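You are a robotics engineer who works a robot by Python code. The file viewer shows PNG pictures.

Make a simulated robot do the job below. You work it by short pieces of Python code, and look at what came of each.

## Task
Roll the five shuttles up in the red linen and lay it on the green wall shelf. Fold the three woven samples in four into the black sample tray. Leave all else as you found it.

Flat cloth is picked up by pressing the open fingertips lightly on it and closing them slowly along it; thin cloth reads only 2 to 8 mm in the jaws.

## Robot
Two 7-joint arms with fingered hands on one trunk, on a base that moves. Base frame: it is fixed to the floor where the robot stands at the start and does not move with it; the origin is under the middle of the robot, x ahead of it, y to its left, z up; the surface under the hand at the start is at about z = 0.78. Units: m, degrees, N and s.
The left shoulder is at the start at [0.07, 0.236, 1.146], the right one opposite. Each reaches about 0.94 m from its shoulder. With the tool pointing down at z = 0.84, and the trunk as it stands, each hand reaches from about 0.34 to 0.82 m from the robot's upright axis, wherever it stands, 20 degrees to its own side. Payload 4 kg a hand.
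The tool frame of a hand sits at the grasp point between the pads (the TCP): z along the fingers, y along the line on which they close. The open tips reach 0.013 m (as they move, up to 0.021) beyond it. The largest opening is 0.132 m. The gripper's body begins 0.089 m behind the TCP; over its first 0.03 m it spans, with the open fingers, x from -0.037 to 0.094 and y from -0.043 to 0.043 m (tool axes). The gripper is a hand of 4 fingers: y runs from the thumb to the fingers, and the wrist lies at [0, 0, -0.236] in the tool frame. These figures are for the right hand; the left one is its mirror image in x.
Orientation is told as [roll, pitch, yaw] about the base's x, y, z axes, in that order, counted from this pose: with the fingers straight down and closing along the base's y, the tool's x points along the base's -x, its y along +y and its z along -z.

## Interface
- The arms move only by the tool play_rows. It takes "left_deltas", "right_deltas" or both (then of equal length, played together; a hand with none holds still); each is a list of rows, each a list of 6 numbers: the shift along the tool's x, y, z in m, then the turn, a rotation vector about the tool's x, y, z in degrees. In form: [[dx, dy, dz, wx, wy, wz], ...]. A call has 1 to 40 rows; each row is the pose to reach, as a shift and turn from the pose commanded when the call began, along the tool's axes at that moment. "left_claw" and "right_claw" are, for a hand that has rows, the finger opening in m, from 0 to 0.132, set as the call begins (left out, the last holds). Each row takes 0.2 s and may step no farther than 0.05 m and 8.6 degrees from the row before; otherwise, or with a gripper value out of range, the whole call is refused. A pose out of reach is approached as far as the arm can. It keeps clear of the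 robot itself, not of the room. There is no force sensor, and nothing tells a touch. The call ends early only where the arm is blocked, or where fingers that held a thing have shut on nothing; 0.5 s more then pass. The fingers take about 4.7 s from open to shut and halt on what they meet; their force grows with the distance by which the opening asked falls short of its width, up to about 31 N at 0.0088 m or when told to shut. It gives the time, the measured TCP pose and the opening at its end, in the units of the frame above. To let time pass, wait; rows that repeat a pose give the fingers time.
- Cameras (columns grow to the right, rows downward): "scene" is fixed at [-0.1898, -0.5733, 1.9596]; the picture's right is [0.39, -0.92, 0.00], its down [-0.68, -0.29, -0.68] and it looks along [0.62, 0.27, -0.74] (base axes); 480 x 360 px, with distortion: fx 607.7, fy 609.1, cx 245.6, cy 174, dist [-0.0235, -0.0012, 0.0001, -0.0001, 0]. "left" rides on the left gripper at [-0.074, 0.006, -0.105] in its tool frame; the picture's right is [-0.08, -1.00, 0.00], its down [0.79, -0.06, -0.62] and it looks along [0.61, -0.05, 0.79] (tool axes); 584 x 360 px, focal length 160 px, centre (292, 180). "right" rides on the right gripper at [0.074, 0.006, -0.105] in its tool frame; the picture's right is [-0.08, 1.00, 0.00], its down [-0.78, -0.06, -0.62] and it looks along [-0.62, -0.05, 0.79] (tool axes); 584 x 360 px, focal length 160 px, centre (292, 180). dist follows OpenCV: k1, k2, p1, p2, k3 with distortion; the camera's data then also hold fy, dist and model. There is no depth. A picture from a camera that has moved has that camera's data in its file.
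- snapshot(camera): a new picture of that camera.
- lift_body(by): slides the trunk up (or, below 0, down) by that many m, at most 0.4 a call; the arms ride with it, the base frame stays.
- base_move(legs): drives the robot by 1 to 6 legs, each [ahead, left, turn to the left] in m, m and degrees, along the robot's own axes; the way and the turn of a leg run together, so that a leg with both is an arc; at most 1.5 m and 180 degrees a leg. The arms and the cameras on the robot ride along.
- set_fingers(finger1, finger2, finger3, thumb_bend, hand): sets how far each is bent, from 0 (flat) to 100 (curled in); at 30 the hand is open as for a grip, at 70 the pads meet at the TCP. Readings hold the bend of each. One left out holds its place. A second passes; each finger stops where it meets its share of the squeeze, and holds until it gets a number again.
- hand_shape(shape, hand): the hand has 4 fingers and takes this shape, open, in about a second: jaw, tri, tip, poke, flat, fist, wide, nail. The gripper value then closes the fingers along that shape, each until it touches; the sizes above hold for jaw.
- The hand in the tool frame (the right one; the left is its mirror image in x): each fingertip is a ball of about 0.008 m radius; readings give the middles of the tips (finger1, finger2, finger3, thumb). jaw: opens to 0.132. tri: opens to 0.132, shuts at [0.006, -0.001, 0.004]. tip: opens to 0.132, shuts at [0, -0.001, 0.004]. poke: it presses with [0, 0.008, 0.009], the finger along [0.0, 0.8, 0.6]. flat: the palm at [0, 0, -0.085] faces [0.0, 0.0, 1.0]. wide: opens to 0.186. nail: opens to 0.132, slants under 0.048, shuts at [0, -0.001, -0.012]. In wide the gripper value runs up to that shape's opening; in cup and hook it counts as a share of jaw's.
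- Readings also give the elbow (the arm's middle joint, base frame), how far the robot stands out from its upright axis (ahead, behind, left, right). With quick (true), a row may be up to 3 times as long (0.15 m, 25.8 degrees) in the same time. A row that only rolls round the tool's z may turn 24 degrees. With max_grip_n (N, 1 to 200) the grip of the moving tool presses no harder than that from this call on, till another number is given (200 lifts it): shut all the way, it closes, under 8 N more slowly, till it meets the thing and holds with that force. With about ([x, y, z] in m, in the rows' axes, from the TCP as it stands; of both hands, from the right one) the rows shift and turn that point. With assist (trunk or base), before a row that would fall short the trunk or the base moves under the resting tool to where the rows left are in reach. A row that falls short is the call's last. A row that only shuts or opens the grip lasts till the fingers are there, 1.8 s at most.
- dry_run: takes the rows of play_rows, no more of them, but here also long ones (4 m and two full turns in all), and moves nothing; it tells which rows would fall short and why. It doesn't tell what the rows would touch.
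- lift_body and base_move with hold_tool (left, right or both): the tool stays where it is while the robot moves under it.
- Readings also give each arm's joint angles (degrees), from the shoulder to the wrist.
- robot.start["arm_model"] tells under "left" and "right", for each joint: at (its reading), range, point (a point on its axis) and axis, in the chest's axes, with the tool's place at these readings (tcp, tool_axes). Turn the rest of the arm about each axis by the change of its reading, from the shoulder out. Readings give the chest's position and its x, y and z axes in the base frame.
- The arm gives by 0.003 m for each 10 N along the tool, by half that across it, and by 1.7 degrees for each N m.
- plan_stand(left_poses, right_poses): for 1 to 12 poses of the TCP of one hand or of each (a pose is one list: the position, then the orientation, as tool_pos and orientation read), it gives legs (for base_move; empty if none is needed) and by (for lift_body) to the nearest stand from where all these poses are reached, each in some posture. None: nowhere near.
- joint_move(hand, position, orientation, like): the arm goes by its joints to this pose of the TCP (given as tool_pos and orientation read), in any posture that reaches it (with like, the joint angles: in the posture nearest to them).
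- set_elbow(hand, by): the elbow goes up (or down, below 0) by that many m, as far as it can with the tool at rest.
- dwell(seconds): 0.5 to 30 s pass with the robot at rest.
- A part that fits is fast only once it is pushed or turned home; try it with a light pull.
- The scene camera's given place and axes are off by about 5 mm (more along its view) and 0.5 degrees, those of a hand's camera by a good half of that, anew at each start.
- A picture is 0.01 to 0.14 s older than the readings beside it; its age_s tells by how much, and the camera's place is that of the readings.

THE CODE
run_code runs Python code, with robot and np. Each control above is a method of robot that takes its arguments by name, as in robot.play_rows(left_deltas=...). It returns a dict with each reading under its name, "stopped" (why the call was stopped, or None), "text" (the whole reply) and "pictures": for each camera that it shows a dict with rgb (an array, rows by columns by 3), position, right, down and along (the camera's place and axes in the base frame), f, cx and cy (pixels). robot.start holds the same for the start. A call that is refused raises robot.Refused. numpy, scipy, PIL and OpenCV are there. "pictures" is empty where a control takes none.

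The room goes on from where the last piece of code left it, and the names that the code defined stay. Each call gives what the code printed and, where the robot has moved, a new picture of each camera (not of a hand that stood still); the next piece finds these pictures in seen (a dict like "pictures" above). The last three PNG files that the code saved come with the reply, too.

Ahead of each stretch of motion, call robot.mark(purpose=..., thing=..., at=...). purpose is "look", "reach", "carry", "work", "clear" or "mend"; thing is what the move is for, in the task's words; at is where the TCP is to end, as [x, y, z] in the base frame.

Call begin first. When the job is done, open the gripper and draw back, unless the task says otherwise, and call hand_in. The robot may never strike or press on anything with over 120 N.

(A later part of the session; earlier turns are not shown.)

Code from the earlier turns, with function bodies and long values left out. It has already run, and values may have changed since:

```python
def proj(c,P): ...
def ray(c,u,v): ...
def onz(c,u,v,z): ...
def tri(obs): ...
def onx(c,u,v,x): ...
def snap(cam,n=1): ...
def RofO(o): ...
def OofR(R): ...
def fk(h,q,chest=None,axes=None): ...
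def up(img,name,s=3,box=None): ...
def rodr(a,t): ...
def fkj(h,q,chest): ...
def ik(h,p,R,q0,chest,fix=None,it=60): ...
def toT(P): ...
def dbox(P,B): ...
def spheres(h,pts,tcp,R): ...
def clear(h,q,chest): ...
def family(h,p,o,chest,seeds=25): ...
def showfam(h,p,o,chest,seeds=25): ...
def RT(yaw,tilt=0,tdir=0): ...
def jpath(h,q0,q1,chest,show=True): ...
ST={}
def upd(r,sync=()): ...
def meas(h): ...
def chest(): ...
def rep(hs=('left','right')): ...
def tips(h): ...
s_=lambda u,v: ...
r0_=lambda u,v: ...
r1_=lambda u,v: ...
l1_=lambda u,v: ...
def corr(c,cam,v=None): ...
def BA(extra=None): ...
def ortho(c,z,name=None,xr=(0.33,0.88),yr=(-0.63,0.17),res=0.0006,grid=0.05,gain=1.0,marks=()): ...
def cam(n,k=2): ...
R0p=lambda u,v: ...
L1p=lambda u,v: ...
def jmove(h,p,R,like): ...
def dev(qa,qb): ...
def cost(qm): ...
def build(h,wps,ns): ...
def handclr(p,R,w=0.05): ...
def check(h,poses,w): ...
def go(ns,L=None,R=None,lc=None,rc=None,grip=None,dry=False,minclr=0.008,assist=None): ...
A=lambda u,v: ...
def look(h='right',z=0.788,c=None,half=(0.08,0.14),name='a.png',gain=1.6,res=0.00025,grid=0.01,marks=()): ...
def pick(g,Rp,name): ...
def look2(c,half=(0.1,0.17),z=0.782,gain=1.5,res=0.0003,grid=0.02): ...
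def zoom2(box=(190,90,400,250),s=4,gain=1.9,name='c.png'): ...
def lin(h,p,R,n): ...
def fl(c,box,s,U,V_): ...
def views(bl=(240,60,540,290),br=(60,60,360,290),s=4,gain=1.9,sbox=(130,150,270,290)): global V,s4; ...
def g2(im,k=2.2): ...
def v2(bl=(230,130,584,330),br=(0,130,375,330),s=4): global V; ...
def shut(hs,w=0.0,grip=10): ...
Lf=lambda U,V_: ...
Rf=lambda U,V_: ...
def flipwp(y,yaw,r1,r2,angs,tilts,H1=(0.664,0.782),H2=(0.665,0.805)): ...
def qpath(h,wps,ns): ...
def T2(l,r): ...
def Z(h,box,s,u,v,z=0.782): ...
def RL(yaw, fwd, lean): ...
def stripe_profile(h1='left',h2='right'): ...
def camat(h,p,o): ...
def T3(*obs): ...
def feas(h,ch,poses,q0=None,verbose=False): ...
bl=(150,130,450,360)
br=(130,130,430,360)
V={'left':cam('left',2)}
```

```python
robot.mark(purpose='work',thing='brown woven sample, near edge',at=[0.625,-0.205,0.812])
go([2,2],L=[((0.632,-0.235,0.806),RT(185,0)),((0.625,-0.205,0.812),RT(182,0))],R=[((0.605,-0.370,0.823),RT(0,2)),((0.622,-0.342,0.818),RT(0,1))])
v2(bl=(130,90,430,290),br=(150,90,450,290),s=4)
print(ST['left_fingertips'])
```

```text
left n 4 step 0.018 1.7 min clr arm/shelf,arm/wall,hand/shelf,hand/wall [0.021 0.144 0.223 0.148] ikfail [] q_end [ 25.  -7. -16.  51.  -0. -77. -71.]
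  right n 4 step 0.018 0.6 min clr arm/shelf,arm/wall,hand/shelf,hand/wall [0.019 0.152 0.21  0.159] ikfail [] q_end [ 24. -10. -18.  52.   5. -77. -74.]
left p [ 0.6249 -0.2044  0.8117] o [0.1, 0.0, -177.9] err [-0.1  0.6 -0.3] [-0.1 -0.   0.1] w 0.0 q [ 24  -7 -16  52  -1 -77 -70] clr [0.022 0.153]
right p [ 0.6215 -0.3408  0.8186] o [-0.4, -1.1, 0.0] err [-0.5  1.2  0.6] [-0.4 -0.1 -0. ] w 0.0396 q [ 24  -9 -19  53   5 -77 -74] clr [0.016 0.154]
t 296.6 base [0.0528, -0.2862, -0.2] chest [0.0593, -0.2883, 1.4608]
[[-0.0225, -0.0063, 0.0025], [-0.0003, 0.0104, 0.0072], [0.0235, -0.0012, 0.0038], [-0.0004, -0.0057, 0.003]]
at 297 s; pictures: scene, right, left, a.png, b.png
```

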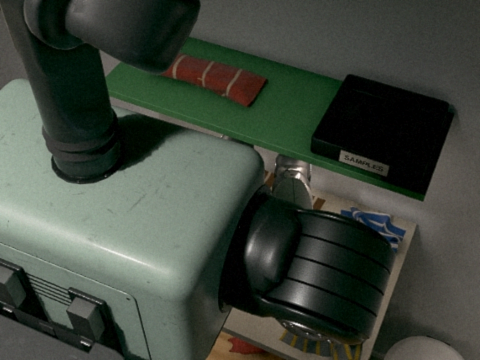

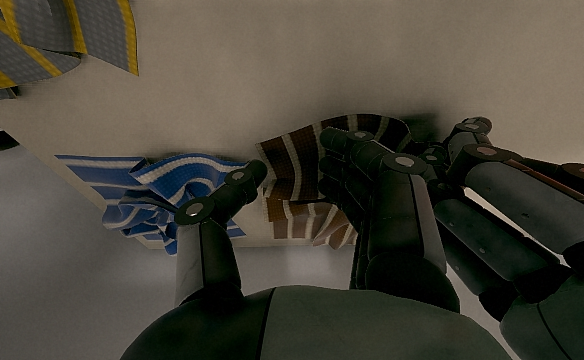

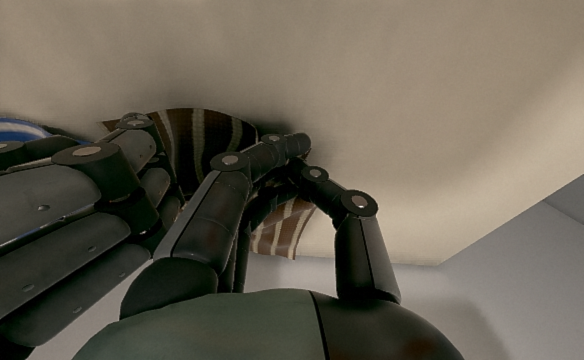

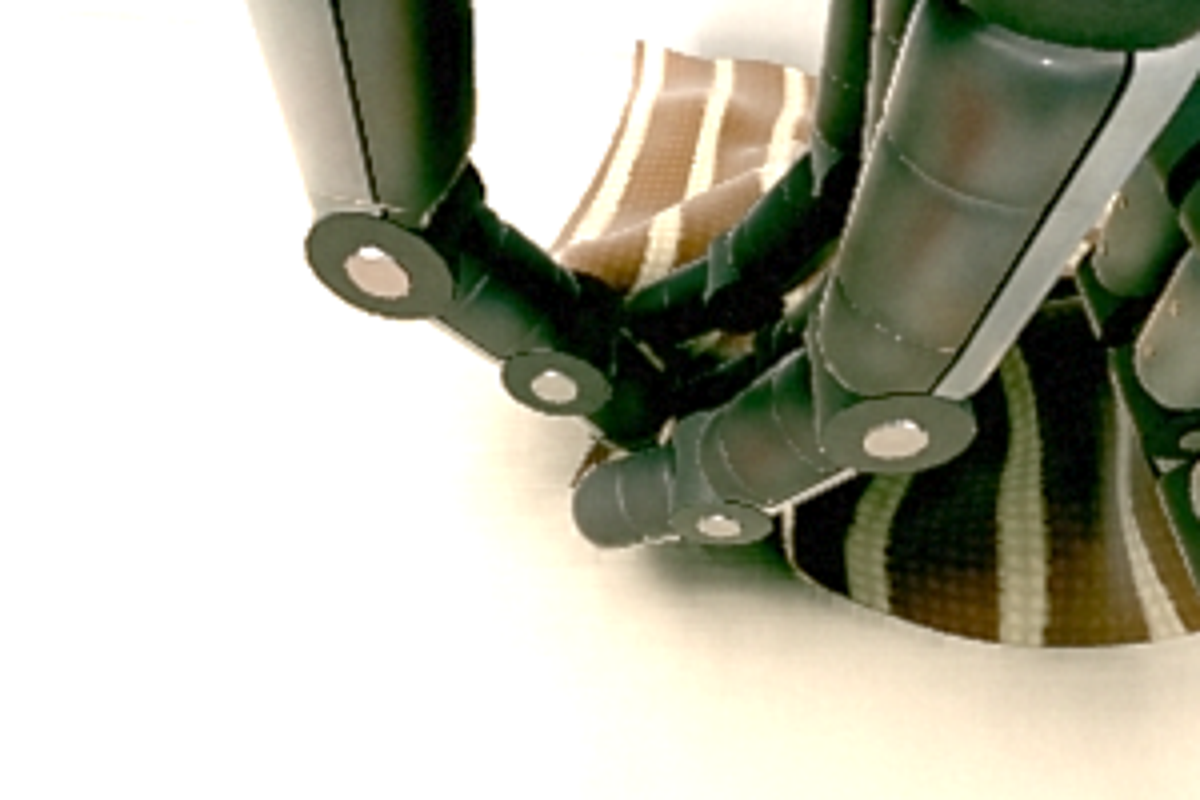

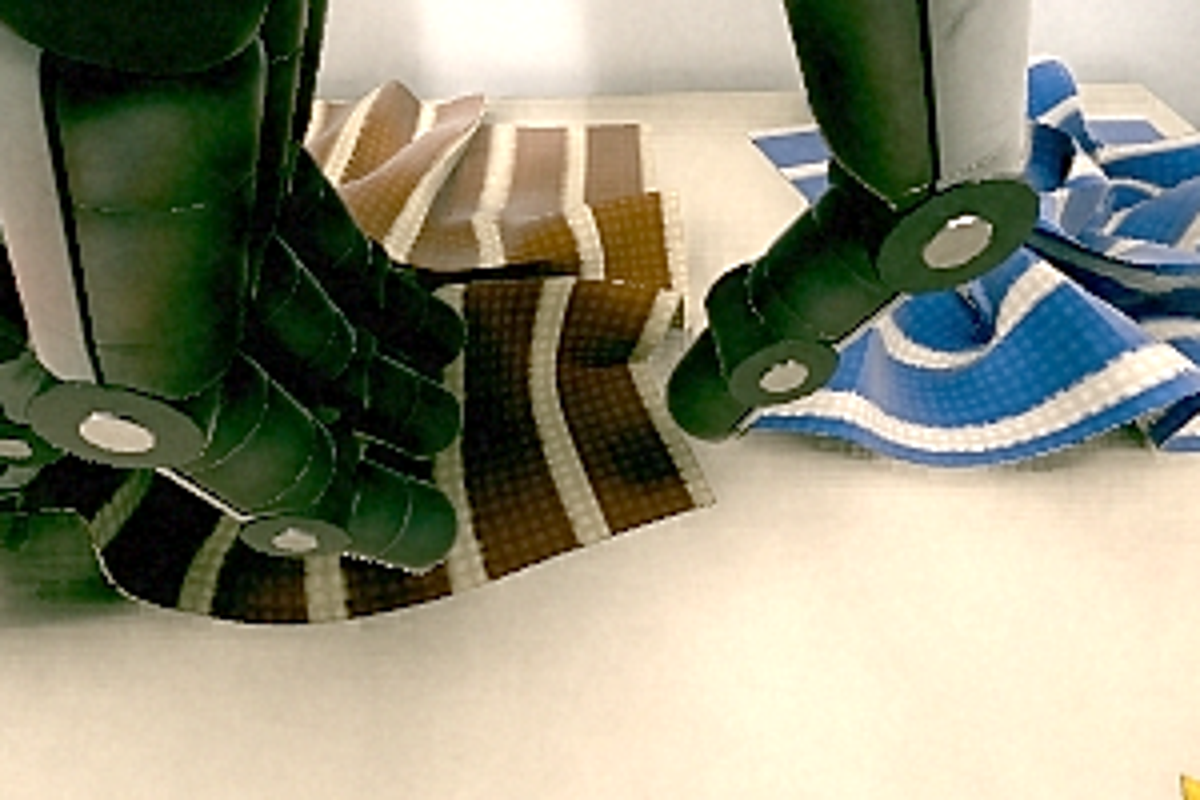

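```python
bl=(130,90,430,290); br=(150,90,450,290)
print('NR',Z('right',br,4,716,503),'edge',Z('right',br,4,593,541),Z('right',br,4,468,586),'side',Z('right',br,4,655,365))
ortho(V['right'],0.782,'b.png',xr=(0.54,0.82),yr=(-0.46,-0.18),res=0.0003,grid=0.02,gain=2.4)
# stripes on near edge, triangulated
for l,r_ in [((875,610),(100,550)),((1025,645),(195,612)),((1170,640),(328,620))]:
    print(tri([fl(V['left'],bl,4,*l),fl(V['right'],br,4,*r_)]))
```

```text
NR [ 0.6132 -0.377   0.782 ] edge [ 0.606  -0.3465  0.782 ] [ 0.5978 -0.3179  0.782 ] side [ 0.6564 -0.3693  0.782 ]
(array([ 0.59787548, -0.24767255,  0.80006108]), [0.005794773496415338, 0.005794773496415383])
(array([ 0.58904095, -0.27021841,  0.80161718]), [0.0007026467725969797, 0.0007026467725967975])
(array([ 0.58936184, -0.29436247,  0.80085307]), [0.0025774648612084013, 0.0025774648612084993])
at 297 s; pictures: b.png
```

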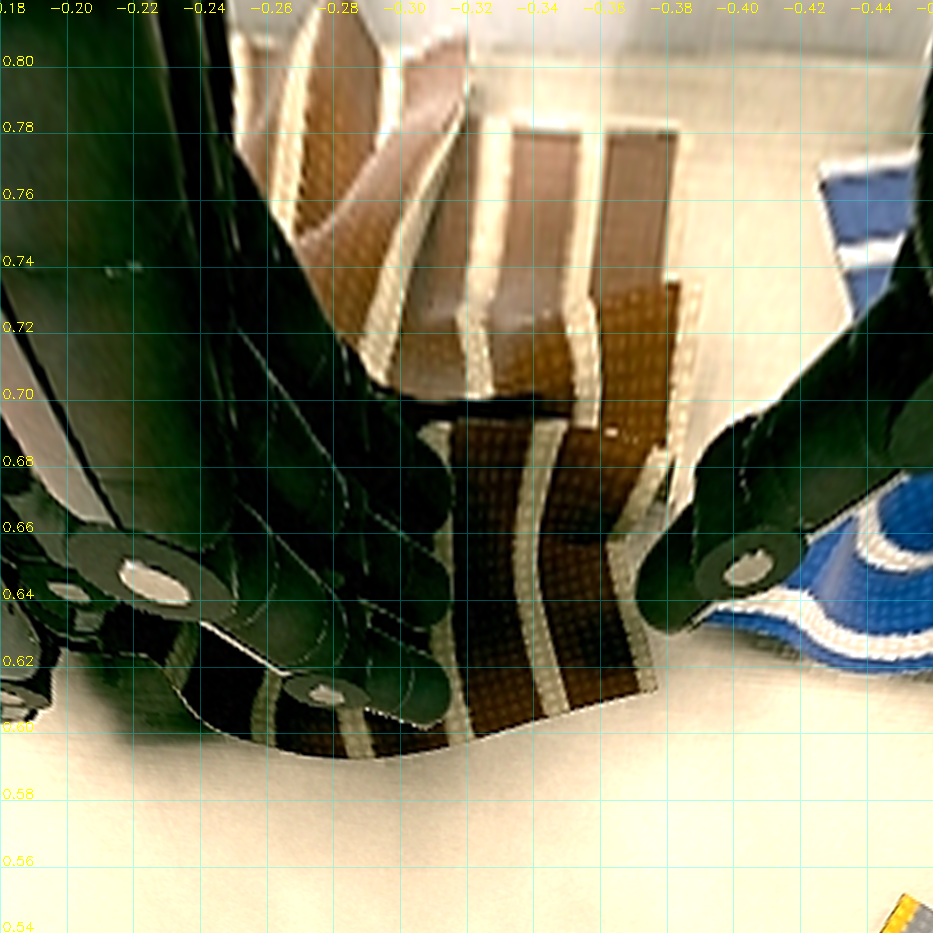

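```python
robot.mark(purpose='reach',thing='brown woven sample, near-right corner',at=[0.616,-0.341,0.792])
go([2,2],R=[((0.617,-0.341,0.808),RT(11,0)),((0.615,-0.341,0.7918),RT(13,0))])
print(tips('right').round(4))
V={'right':cam('right',2)}; up(g2(V['right']['rgb'],2.4)[::-1,::-1],'a.png',5,(170,90,400,260))
```

```text
right n 4 step 0.010 5.9 min clr arm/shelf,arm/wall,hand/shelf,hand/wall [0.022 0.154 0.22  0.156] ikfail [] q_end [ 26.  -9. -19.  45.  -2. -73. -81.]
right p [ 0.615  -0.3394  0.7938] o [-0.2, -0.2, 13.0] err [0.  1.6 2. ] [-0.1 -0.2 -0. ] w 0.04 q [ 26  -9 -19  46  -2 -73 -80] clr [0.033 0.158]
t 297.9 base [0.0528, -0.2862, -0.2] chest [0.0585, -0.2883, 1.4611]
[[ 0.5853 -0.3163  0.787 ]
 [ 0.6087 -0.3119  0.7884]
 [ 0.6306 -0.3062  0.7878]
 [ 0.6215 -0.3699  0.7894]]
at 298 s; pictures: scene, right, a.png
```

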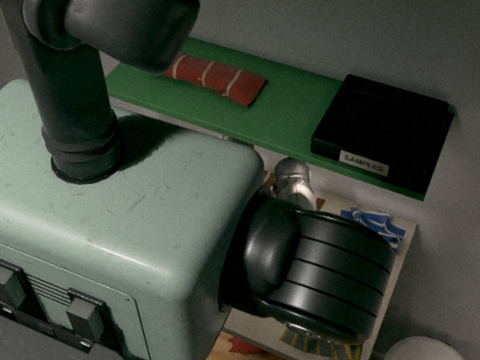

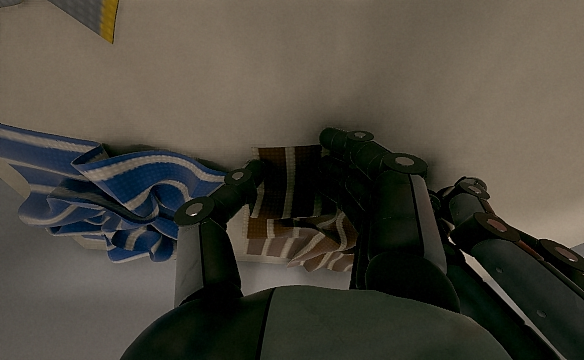

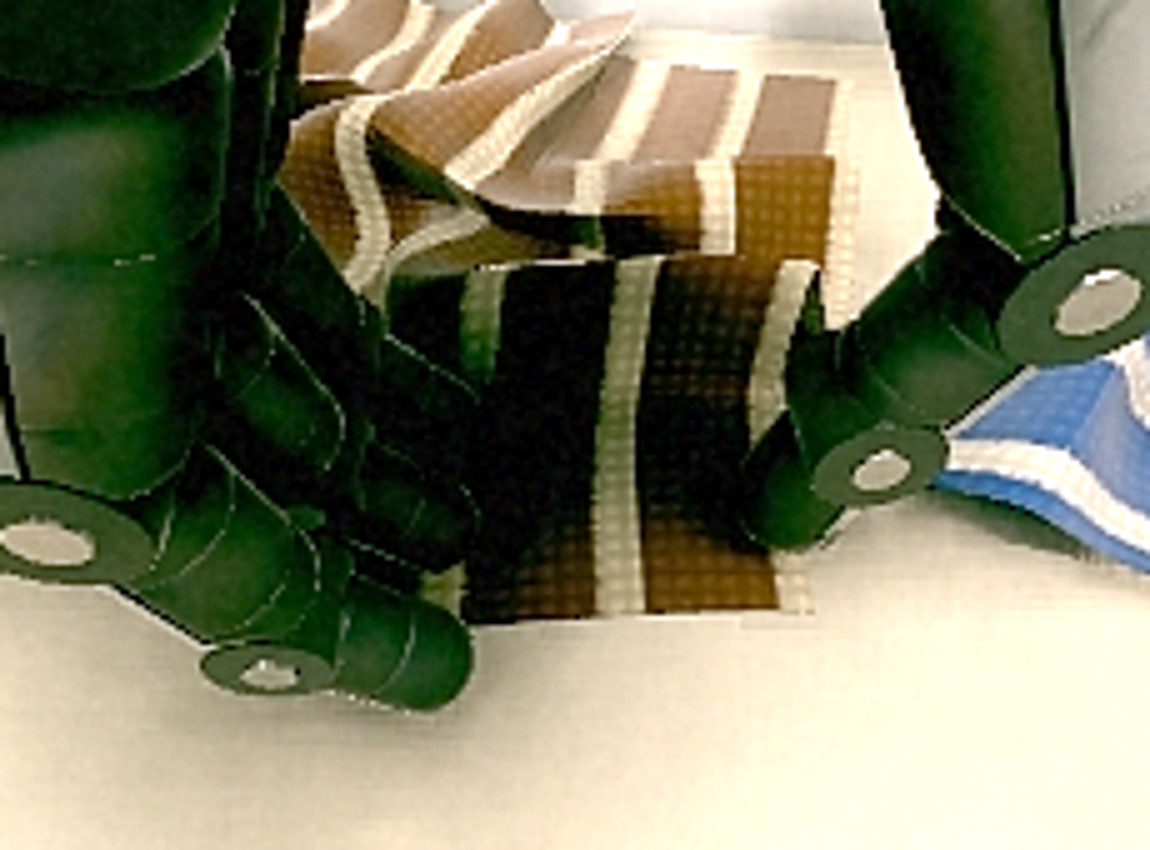

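```python
shut(['right'],0.0,10)
robot.mark(purpose='work',thing='brown woven sample, draw it out and lift it',at=[0.52,-0.335,0.85])
go([2,3],L=[((0.605,-0.203,0.820),RT(180,1)),((0.52,-0.198,0.85),RT(180,5))],R=[((0.603,-0.338,0.815),RT(8,1)),((0.52,-0.335,0.85),RT(0,5))])
v2(bl=(200,90,520,330),br=(60,90,380,330),s=4)
print(ST['left_fingertips'],ST['right_fingertips'])
```

```text
right p [ 0.6154 -0.3389  0.795 ] o [-0.1, -0.2, 13.0] err [0.4 2.1 3.2] [-0.1 -0.2 -0. ] w 0.0 q [ 26  -9 -19  46  -2 -73 -80] clr [0.033 0.159]
t 300.1 base [0.0527, -0.2862, -0.2] chest [0.0581, -0.2882, 1.4611]
[[0.023, -0.0035, 0.0033], [0.0, 0.0099, 0.006], [-0.0235, -0.0006, 0.0047], [0.0004, -0.0086, 0.0033]]
  left n 5 step 0.040 1.8 min clr arm/shelf,arm/wall,hand/shelf,hand/wall [0.016 0.16  0.186 0.167] ikfail [] q_end [  2.   1. -24.  89.   1. -86. -68.]
  right n 5 step 0.040 3.7 min clr arm/shelf,arm/wall,hand/shelf,hand/wall [0.015 0.162 0.185 0.162] ikfail [] q_end [  5.  -1. -30.  86.   8. -86. -69.]
left p [ 0.5197 -0.1977  0.8503] o [0.2, 5.1, -180.0] err [-0.3  0.3  0.3] [-0.2 -0.1 -0. ] w 0.0 q [  2   1 -23  89   0 -86 -67] clr [0.049 0.267]
right p [ 0.5195 -0.334   0.8503] o [-0.1, -5.3, 0.1] err [-0.5  1.   0.3] [-0.1 -0.3  0.1] w 0.0 q [  5   0 -31  86   8 -85 -67] clr [0.045 0.263]
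t 301.7 base [0.0527, -0.2862, -0.2] chest [0.0573, -0.2882, 1.4609]
[[-0.0225, -0.0063, 0.0025], [-0.0003, 0.0104, 0.0072], [0.0235, -0.0012, 0.0038], [-0.0004, -0.0057, 0.003]] [[0.0234, -0.0037, 0.0037], [0.0003, 0.0096, 0.0069], [-0.0226, -0.0048, 0.0029], [-0.0003, -0.0061, 0.0026]]
at 302 s; pictures: scene, right, left, a.png, b.png
```

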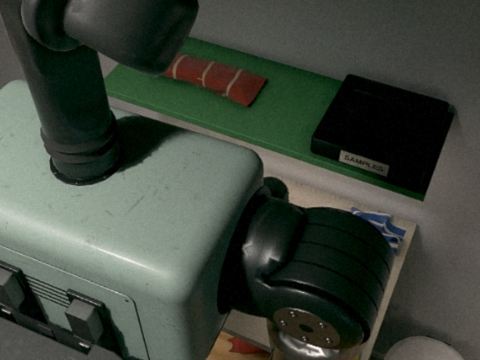

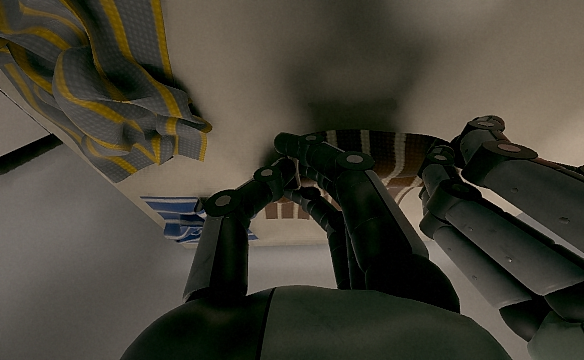

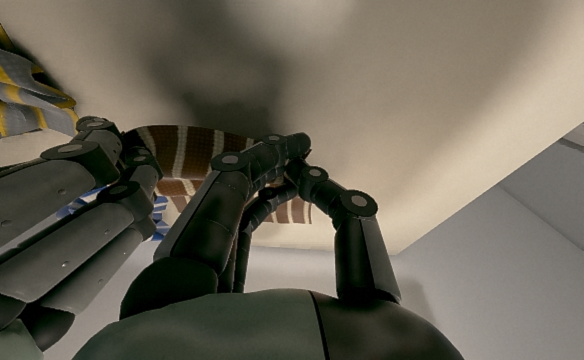

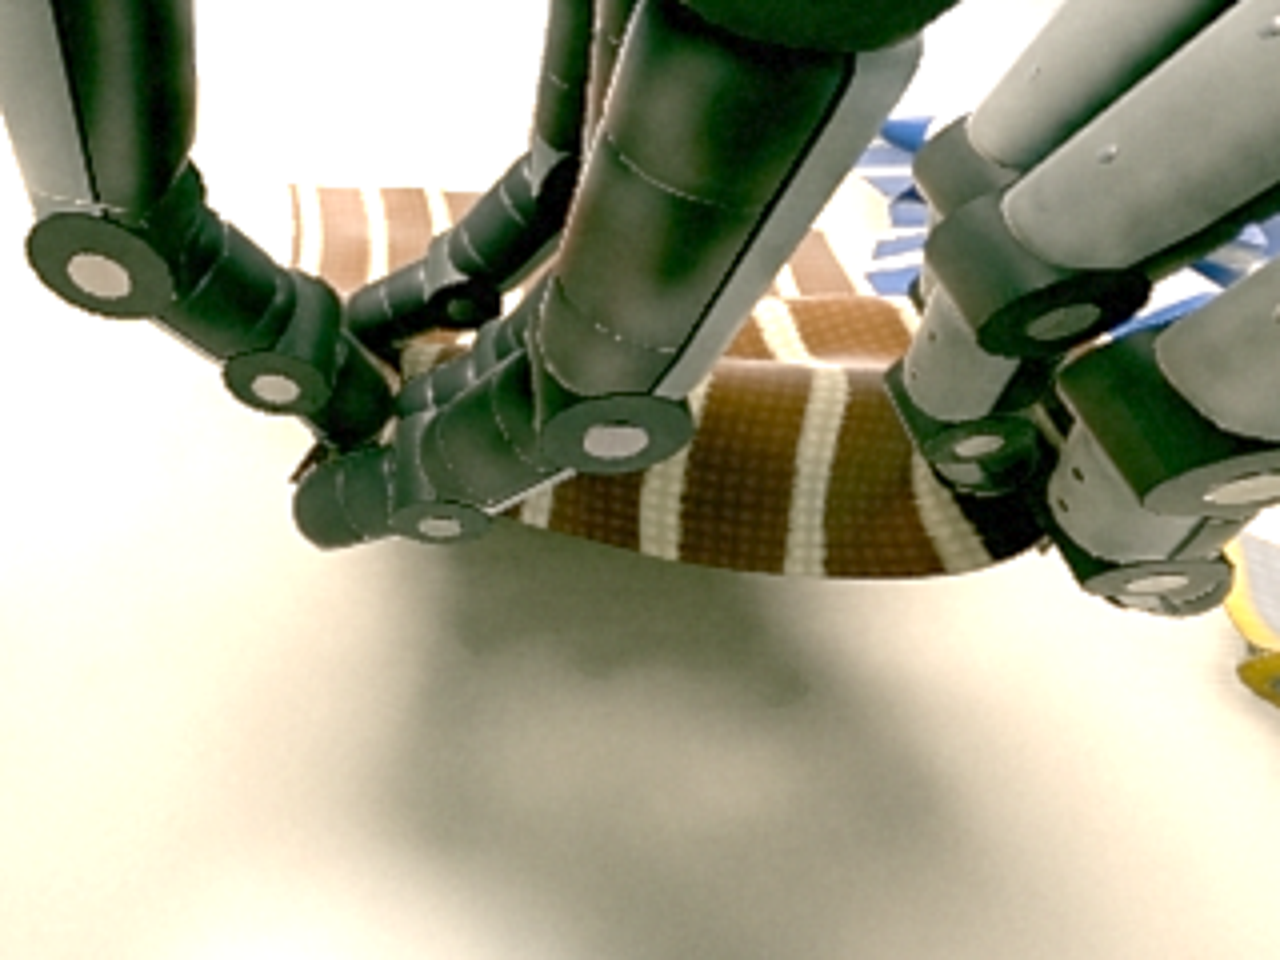

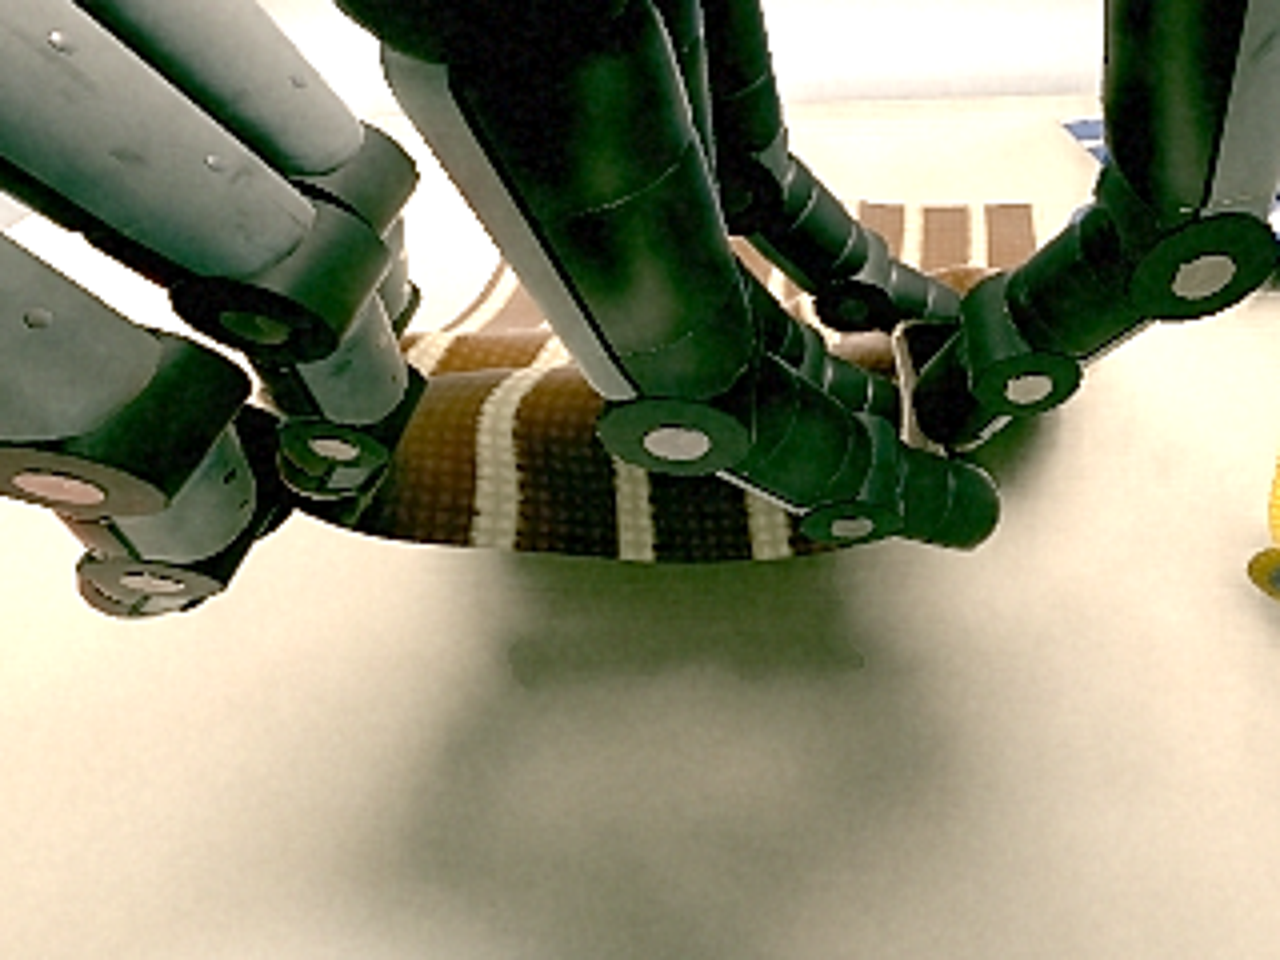

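```python
robot.mark(purpose='work',thing='brown woven sample, hang it straight',at=[0.45,-0.338,1.02])
Lw=[((0.475,-0.197,0.92),RT(180,8)),((0.45,-0.196,1.02),RT(180,14))]; Rw=[((0.475,-0.337,0.92),RT(0,8)),((0.45,-0.338,1.02),RT(0,14))]
go([3,4],L=Lw,R=Rw)
v2(bl=(200,90,520,360),br=(60,90,380,360),s=3.5)
print(ST['left_fingertips'],ST['right_fingertips'])
```

```text
left n 7 step 0.035 2.0 min clr arm/shelf,arm/wall,hand/shelf,hand/wall [0.054 0.276 0.118 0.276] ikfail [] q_end [  -4.   13.  -33.  127.    1. -106.  -56.]
  right n 7 step 0.035 2.0 min clr arm/shelf,arm/wall,hand/shelf,hand/wall [0.05  0.271 0.113 0.271] ikfail [] q_end [   4.   15.  -45.  124.   11. -107.  -53.]
left p [ 0.4494 -0.1949  1.0196] o [-0.1, 14.0, 179.9] err [-0.6  1.1 -0.4] [ 0.1 -0.  -0.1] w 0.0 q [  -3   14  -35  128    5 -105  -57] clr [0.113 0.352]
right p [ 0.4488 -0.3364  1.0199] o [-0.1, -14.2, 0.2] err [-1.2  1.6 -0.1] [-0.1 -0.2  0.2] w 0.0 q [   6   16  -49  124   15 -107  -54] clr [0.109 0.348]
t 303.9 base [0.0528, -0.2862, -0.2] chest [0.057, -0.2883, 1.4607]
[[-0.0225, -0.0063, 0.0025], [-0.0003, 0.0104, 0.0072], [0.0235, -0.0012, 0.0038], [-0.0004, -0.0057, 0.003]] [[0.0234, -0.0037, 0.0037], [0.0003, 0.0096, 0.0069], [-0.0226, -0.0048, 0.0029], [-0.0003, -0.0061, 0.0026]]
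at 304 s; pictures: scene, right, left, a.png, b.png
```

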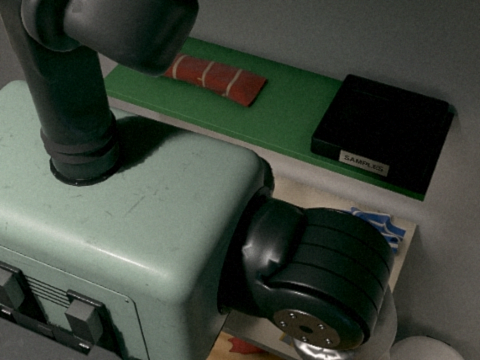

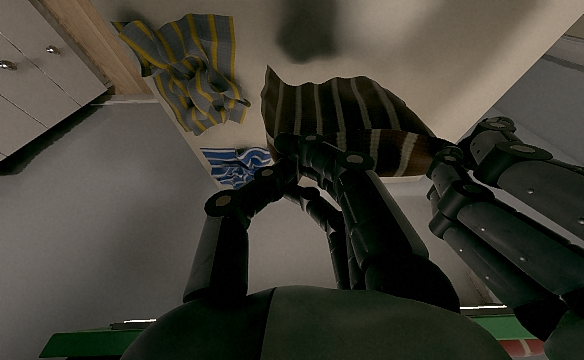

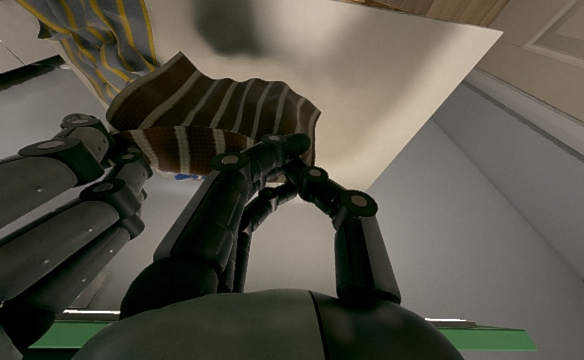

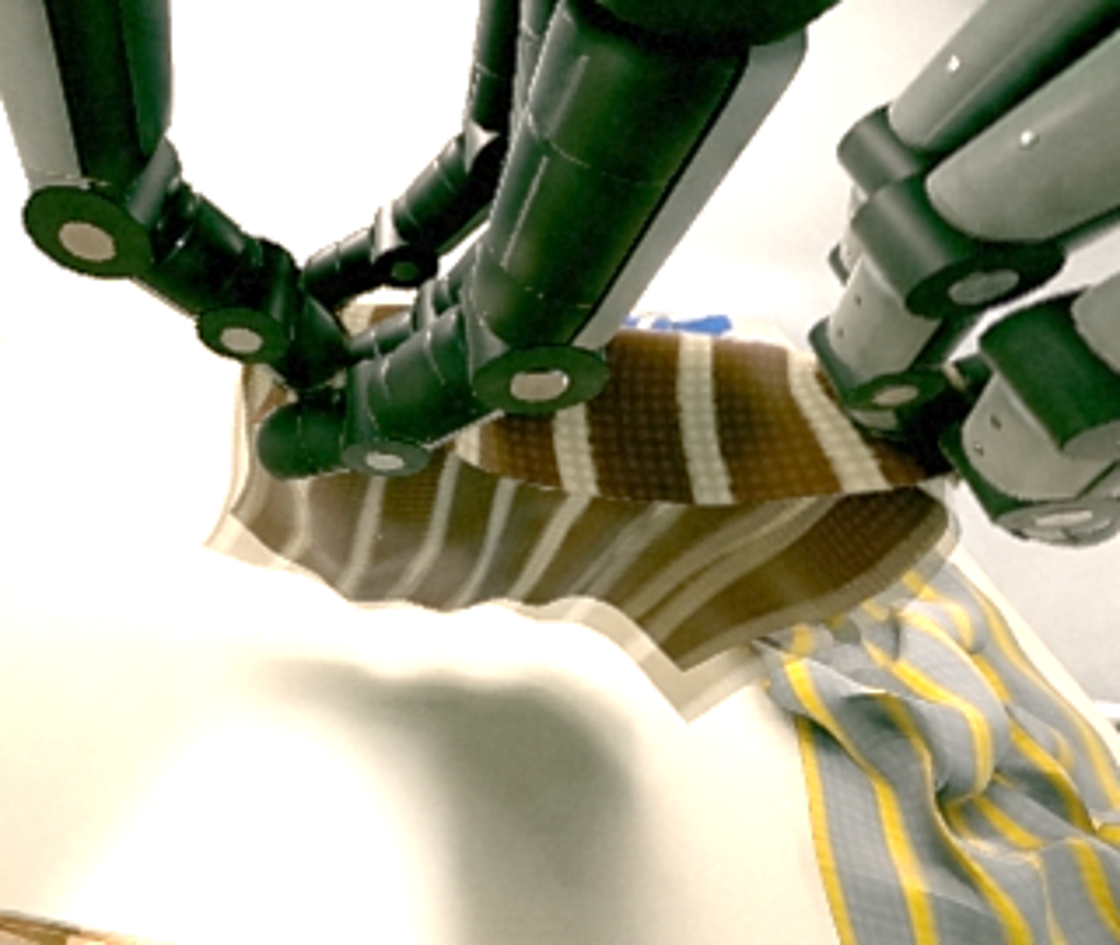

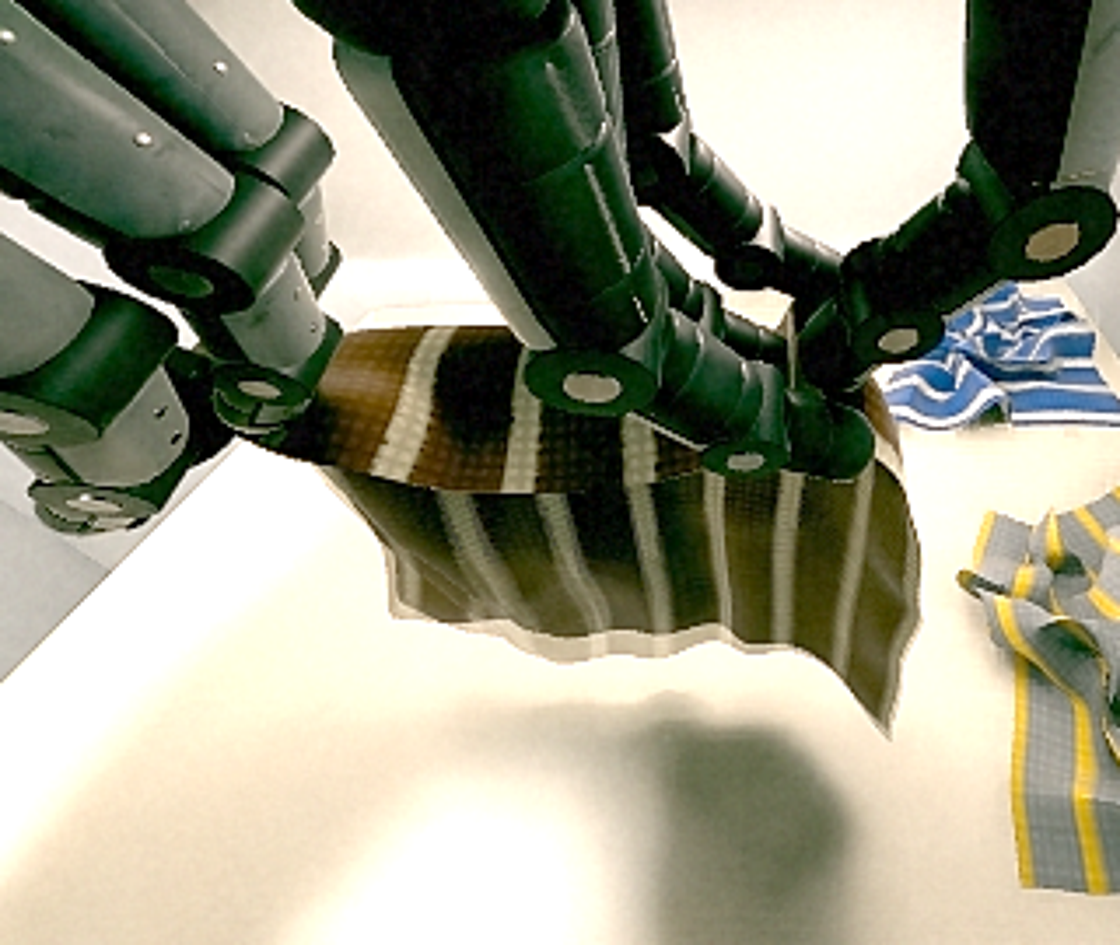

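```python
V={h:cam(h,1) for h in('left','right')}
bl=(230,150,520,360); br=(110,150,400,360)
up(g2(V['left']['rgb'])[::-1,::-1],'a.png',4,bl); up(g2(V['right']['rgb'])[::-1,::-1],'b.png',4,br)
```

```text
at 307 s; pictures: a.png, b.png
```

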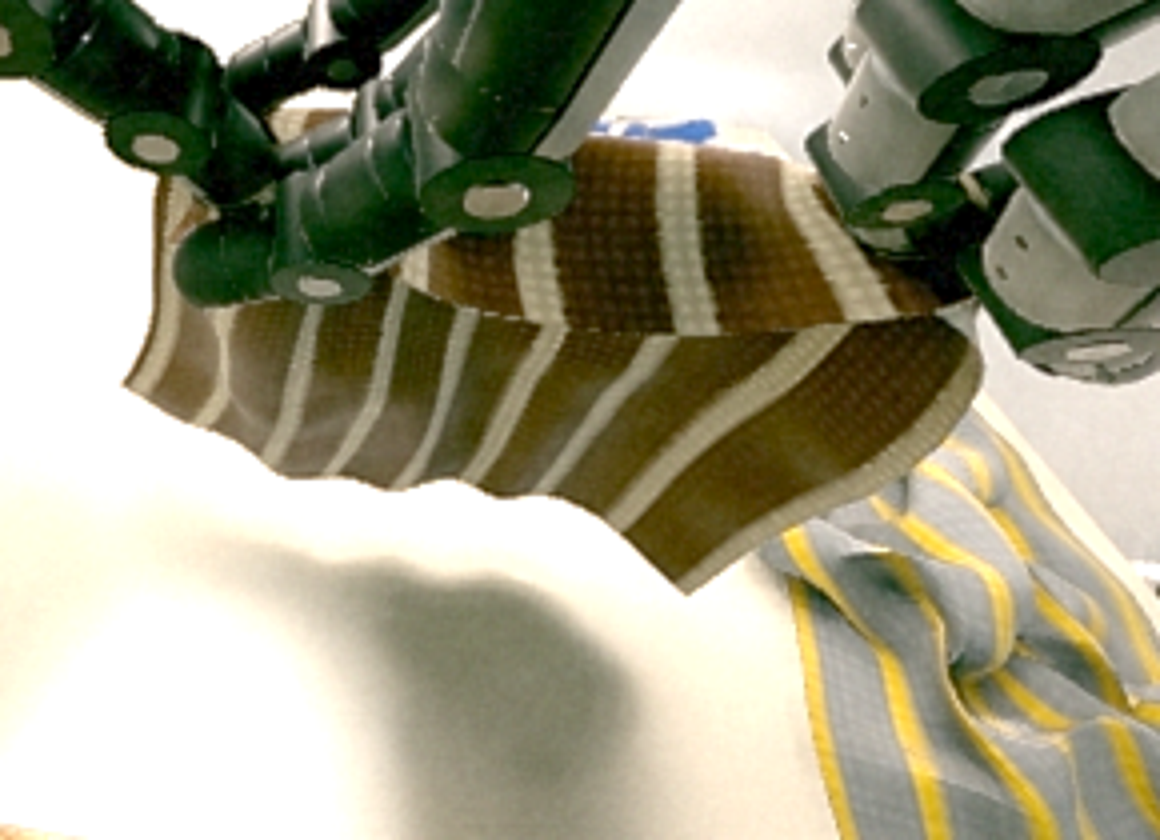

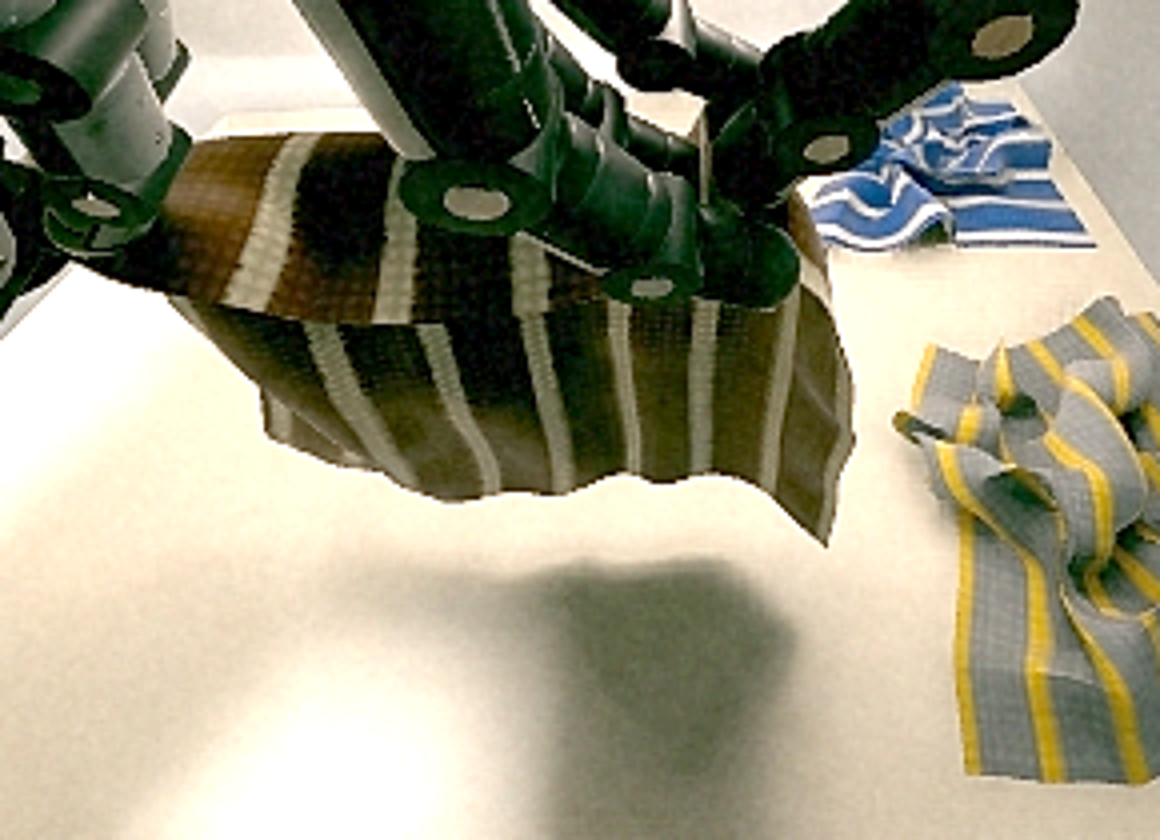

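```python
def TT(l,r,bl_=None,br_=None,s=4):
    p,e=tri([fl(V['left'],bl_ or bl,s,*l),fl(V['right'],br_ or br,s,*r)]); return p.round(4),round(e[0],4)
for l,r_ in [((124,383),(267,435)),((275,470),(410,488)),((332,476),(490,494)),((400,488),(563,492)),((472,483),(633,474)),((540,493),(700,473)),((616,526),(767,492)),((688,596),(827,547))]:
    print(TT(l,r_))
print('top')
for l,r_ in [((545,323),(245,305)),((697,334),(392,323)),((872,320),(532,316))]: print(TT(l,r_))
```

```text
(array([ 0.5025, -0.1363,  0.8314]), 0.0019)
(array([ 0.4739, -0.2054,  0.8293]), 0.0003)
(array([ 0.4804, -0.231 ,  0.8076]), 0.0018)
(array([ 0.4807, -0.2615,  0.8016]), 0.0014)
(array([ 0.4841, -0.2927,  0.8049]), 0.0012)
(array([ 0.4833, -0.3226,  0.8024]), 0.0013)
(array([ 0.4732, -0.3519,  0.8012]), 0.0011)
(array([ 0.4522, -0.3751,  0.7942]), 0.001)
top
(array([ 0.4275, -0.2478,  1.0069]), 0.0022)
(array([ 0.4259, -0.2742,  1.0049]), 0.0003)
(array([ 0.4247, -0.3007,  1.0096]), 0.0028)
at 307 s; pictures: none, as the robot has not moved
```

```python
robot.mark(purpose='work',thing='brown woven sample, first fold',at=[0.53,-0.338,0.85])
xz=[(0.468,0.992,14),(0.515,0.945,13),(0.552,0.895,12),(0.535,0.85,7)]
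Lw=[((x,-0.195,z),RT(180,t)) for x,z,t in xz]; Rw=[((x,-0.338,z),RT(0,t)) for x,z,t in xz]
ns=[3,3,3,3]
go(ns,L=Lw,R=Rw)
V={h:cam(h,1) for h in('left','right')}
bl=(200,120,520,360); br=(70,120,390,360)
up(g2(V['left']['rgb'])[::-1,::-1],'a.png',4,bl); up(g2(V['right']['rgb'])[::-1,::-1],'b.png',4,br)
```

```text
left n 12 step 0.024 2.3 min clr arm/shelf,arm/wall,hand/shelf,hand/wall [0.034 0.245 0.097 0.233] ikfail [] q_end [  3.   1. -23.  88.   2. -84. -69.]
  right n 12 step 0.024 2.3 min clr arm/shelf,arm/wall,hand/shelf,hand/wall [0.03  0.24  0.094 0.228] ikfail [] q_end [  6.  -1. -30.  84.  12. -84. -72.]
left p [ 0.5347 -0.1947  0.8503] o [0.1, 7.1, 180.0] err [-0.3  0.3  0.3] [-0.1 -0.1 -0. ] w 0.0 q [  3   2 -23  88   1 -84 -68] clr [0.043 0.255]
right p [ 0.5342 -0.3369  0.8506] o [-0.4, -7.2, 0.3] err [-0.8  1.1  0.6] [-0.4 -0.2  0.3] w 0.0 q [  6   0 -31  85   9 -84 -68] clr [0.039 0.251]
t 309.7 base [0.0528, -0.2862, -0.2] chest [0.0577, -0.2881, 1.4607]
at 310 s; pictures: scene, right, left, a.png, b.png
```

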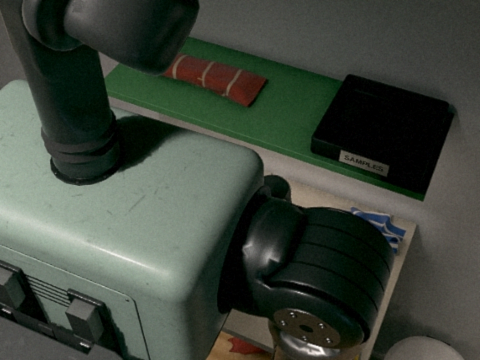

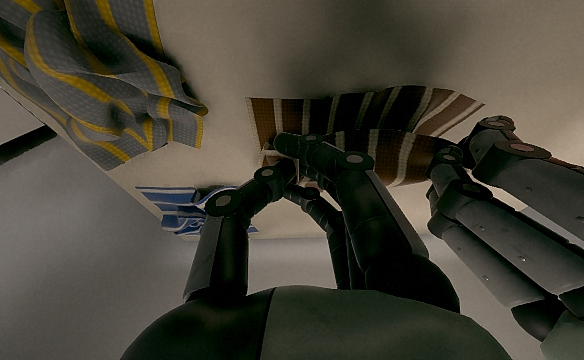

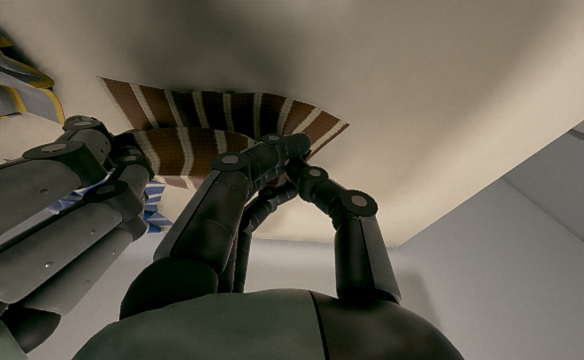

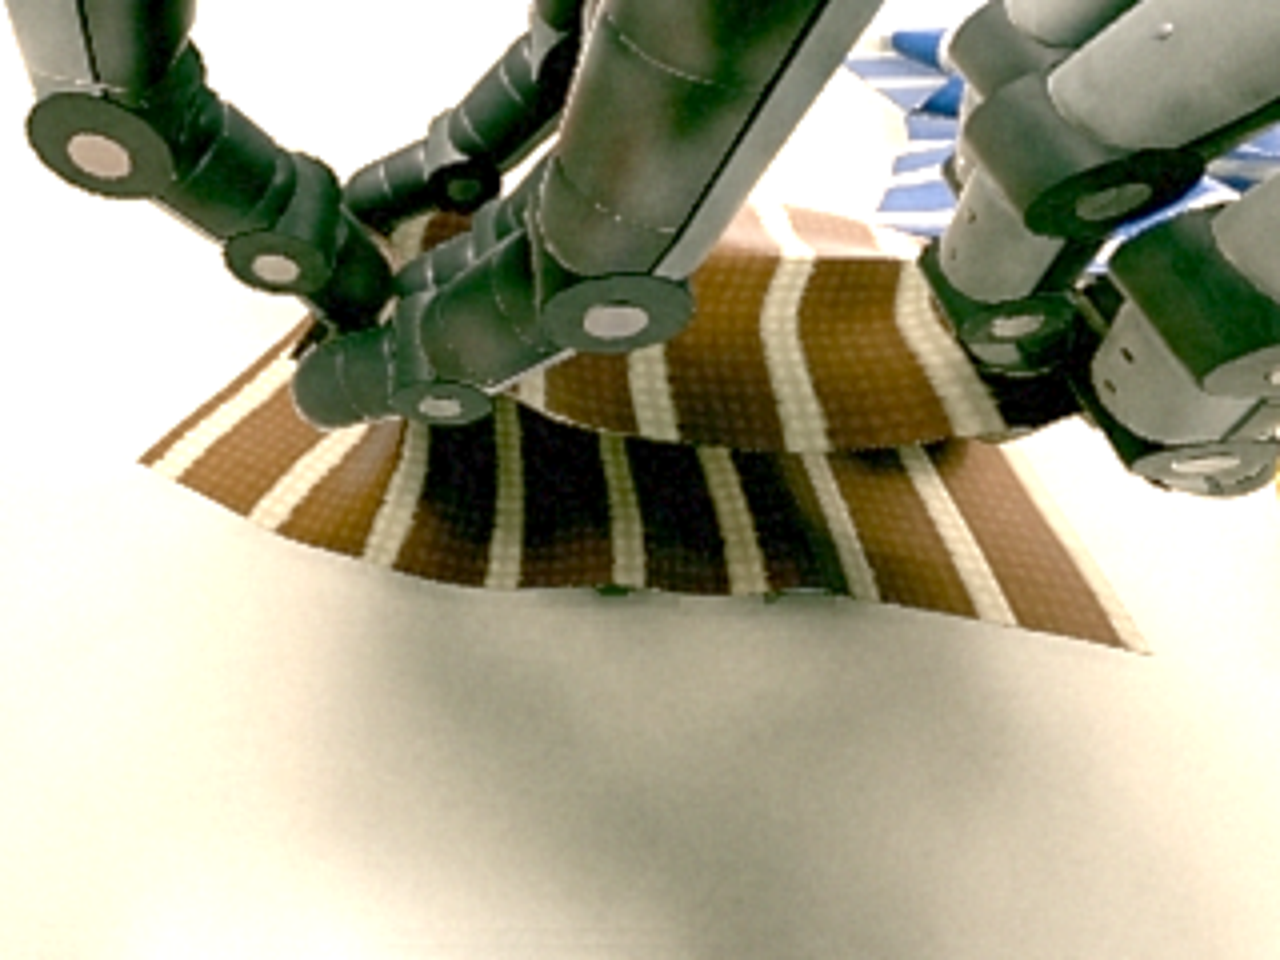

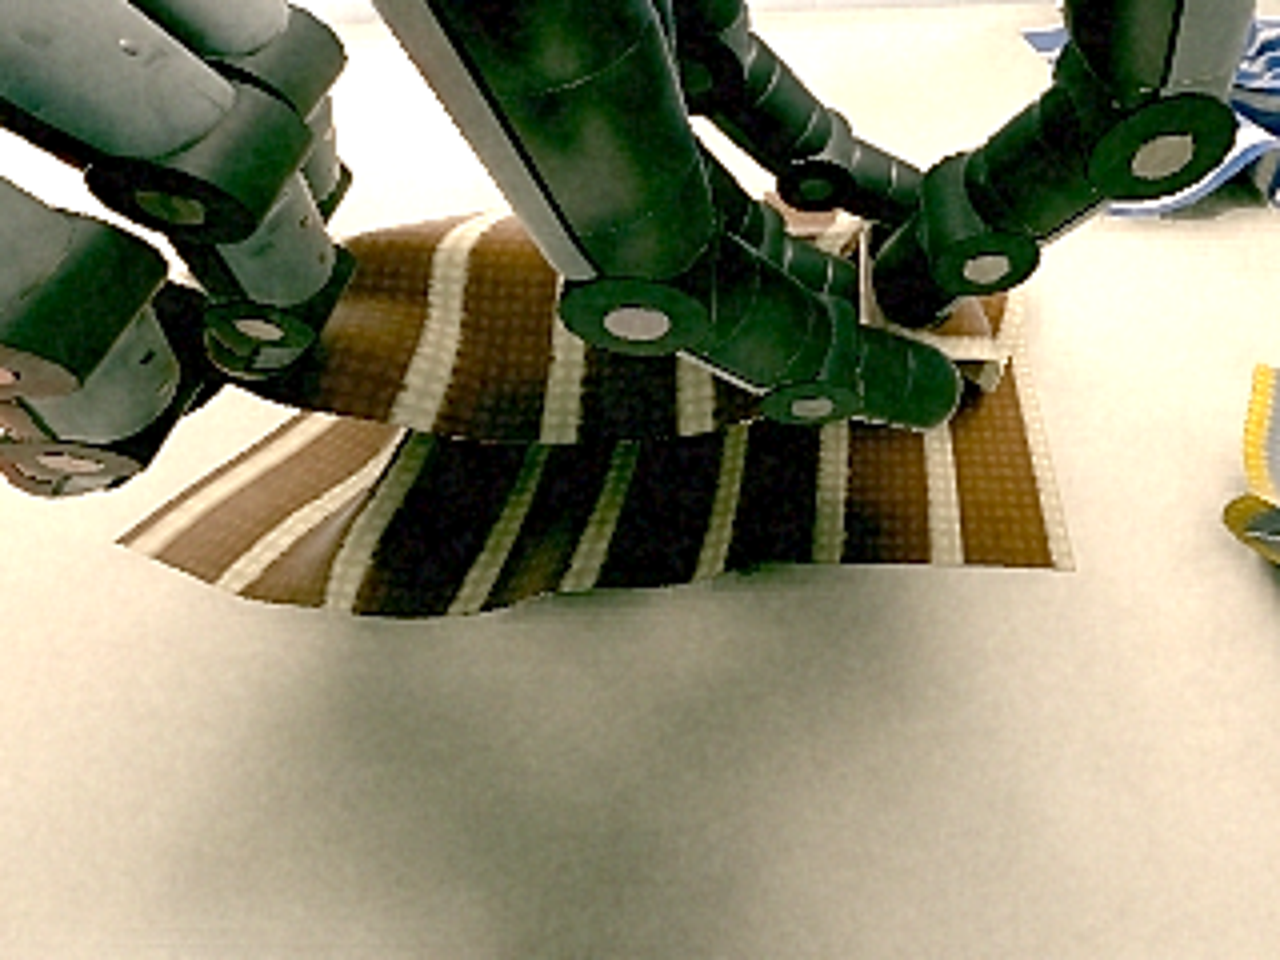

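```python
for l,r_ in [((138,462),(115,544)),((262,526),(226,590)),((377,563),(338,610)),((503,589),(462,614)),((628,587),(575,591)),((748,595),(708,577)),((865,599),(826,563)),((998,624),(947,565)),((1153,656),(1076,571))]:
    print(TT(l,r_),Z('left',bl,4,*l),Z('right',br,4,*r_))
print('top')
for l,r_ in [((660,440),(413,426)),((807,451),(560,443)),((980,436),(697,434))]: print(TT(l,r_))
```

```text
(array([ 0.5283, -0.1292,  0.7701]), 0.0013) [ 0.5243 -0.1337  0.782 ] [ 0.5215 -0.1435  0.782 ]
(array([ 0.5135, -0.1676,  0.7711]), 0.0011) [ 0.5106 -0.1695  0.782 ] [ 0.5084 -0.1782  0.782 ]
(array([ 0.5067, -0.1984,  0.7708]), 0.0011) [ 0.5042 -0.1984  0.782 ] [ 0.5019 -0.2072  0.782 ]
(array([ 0.5032, -0.2298,  0.7711]), 0.001) [ 0.5008 -0.2279  0.782 ] [ 0.4989 -0.2363  0.782 ]
(array([ 0.5044, -0.2587,  0.7768]), 0.0008) [ 0.5035 -0.2569  0.782 ] [ 0.5018 -0.2611  0.782 ]
(array([ 0.5066, -0.2896,  0.772 ]), 0.0007) [ 0.504  -0.2844  0.782 ] [ 0.5025 -0.2921  0.782 ]
(array([ 0.5084, -0.3193,  0.77  ]), 0.0008) [ 0.5052 -0.3111  0.782 ] [ 0.5035 -0.3202  0.782 ]
(array([ 0.506 , -0.3508,  0.768 ]), 0.0007) [ 0.5023 -0.3388  0.782 ] [ 0.5009 -0.3494  0.782 ]
(array([ 0.5021, -0.3842,  0.7675]), 0.0006) [ 0.4984 -0.3691  0.782 ] [ 0.4972 -0.3799  0.782 ]
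top
(array([ 0.5125, -0.2481,  0.8381]), 0.0019)
(array([ 0.5109, -0.2746,  0.8357]), 0.0005)
(array([ 0.5104, -0.3012,  0.8412]), 0.0028)
at 310 s; pictures: none, as the robot has not moved
```

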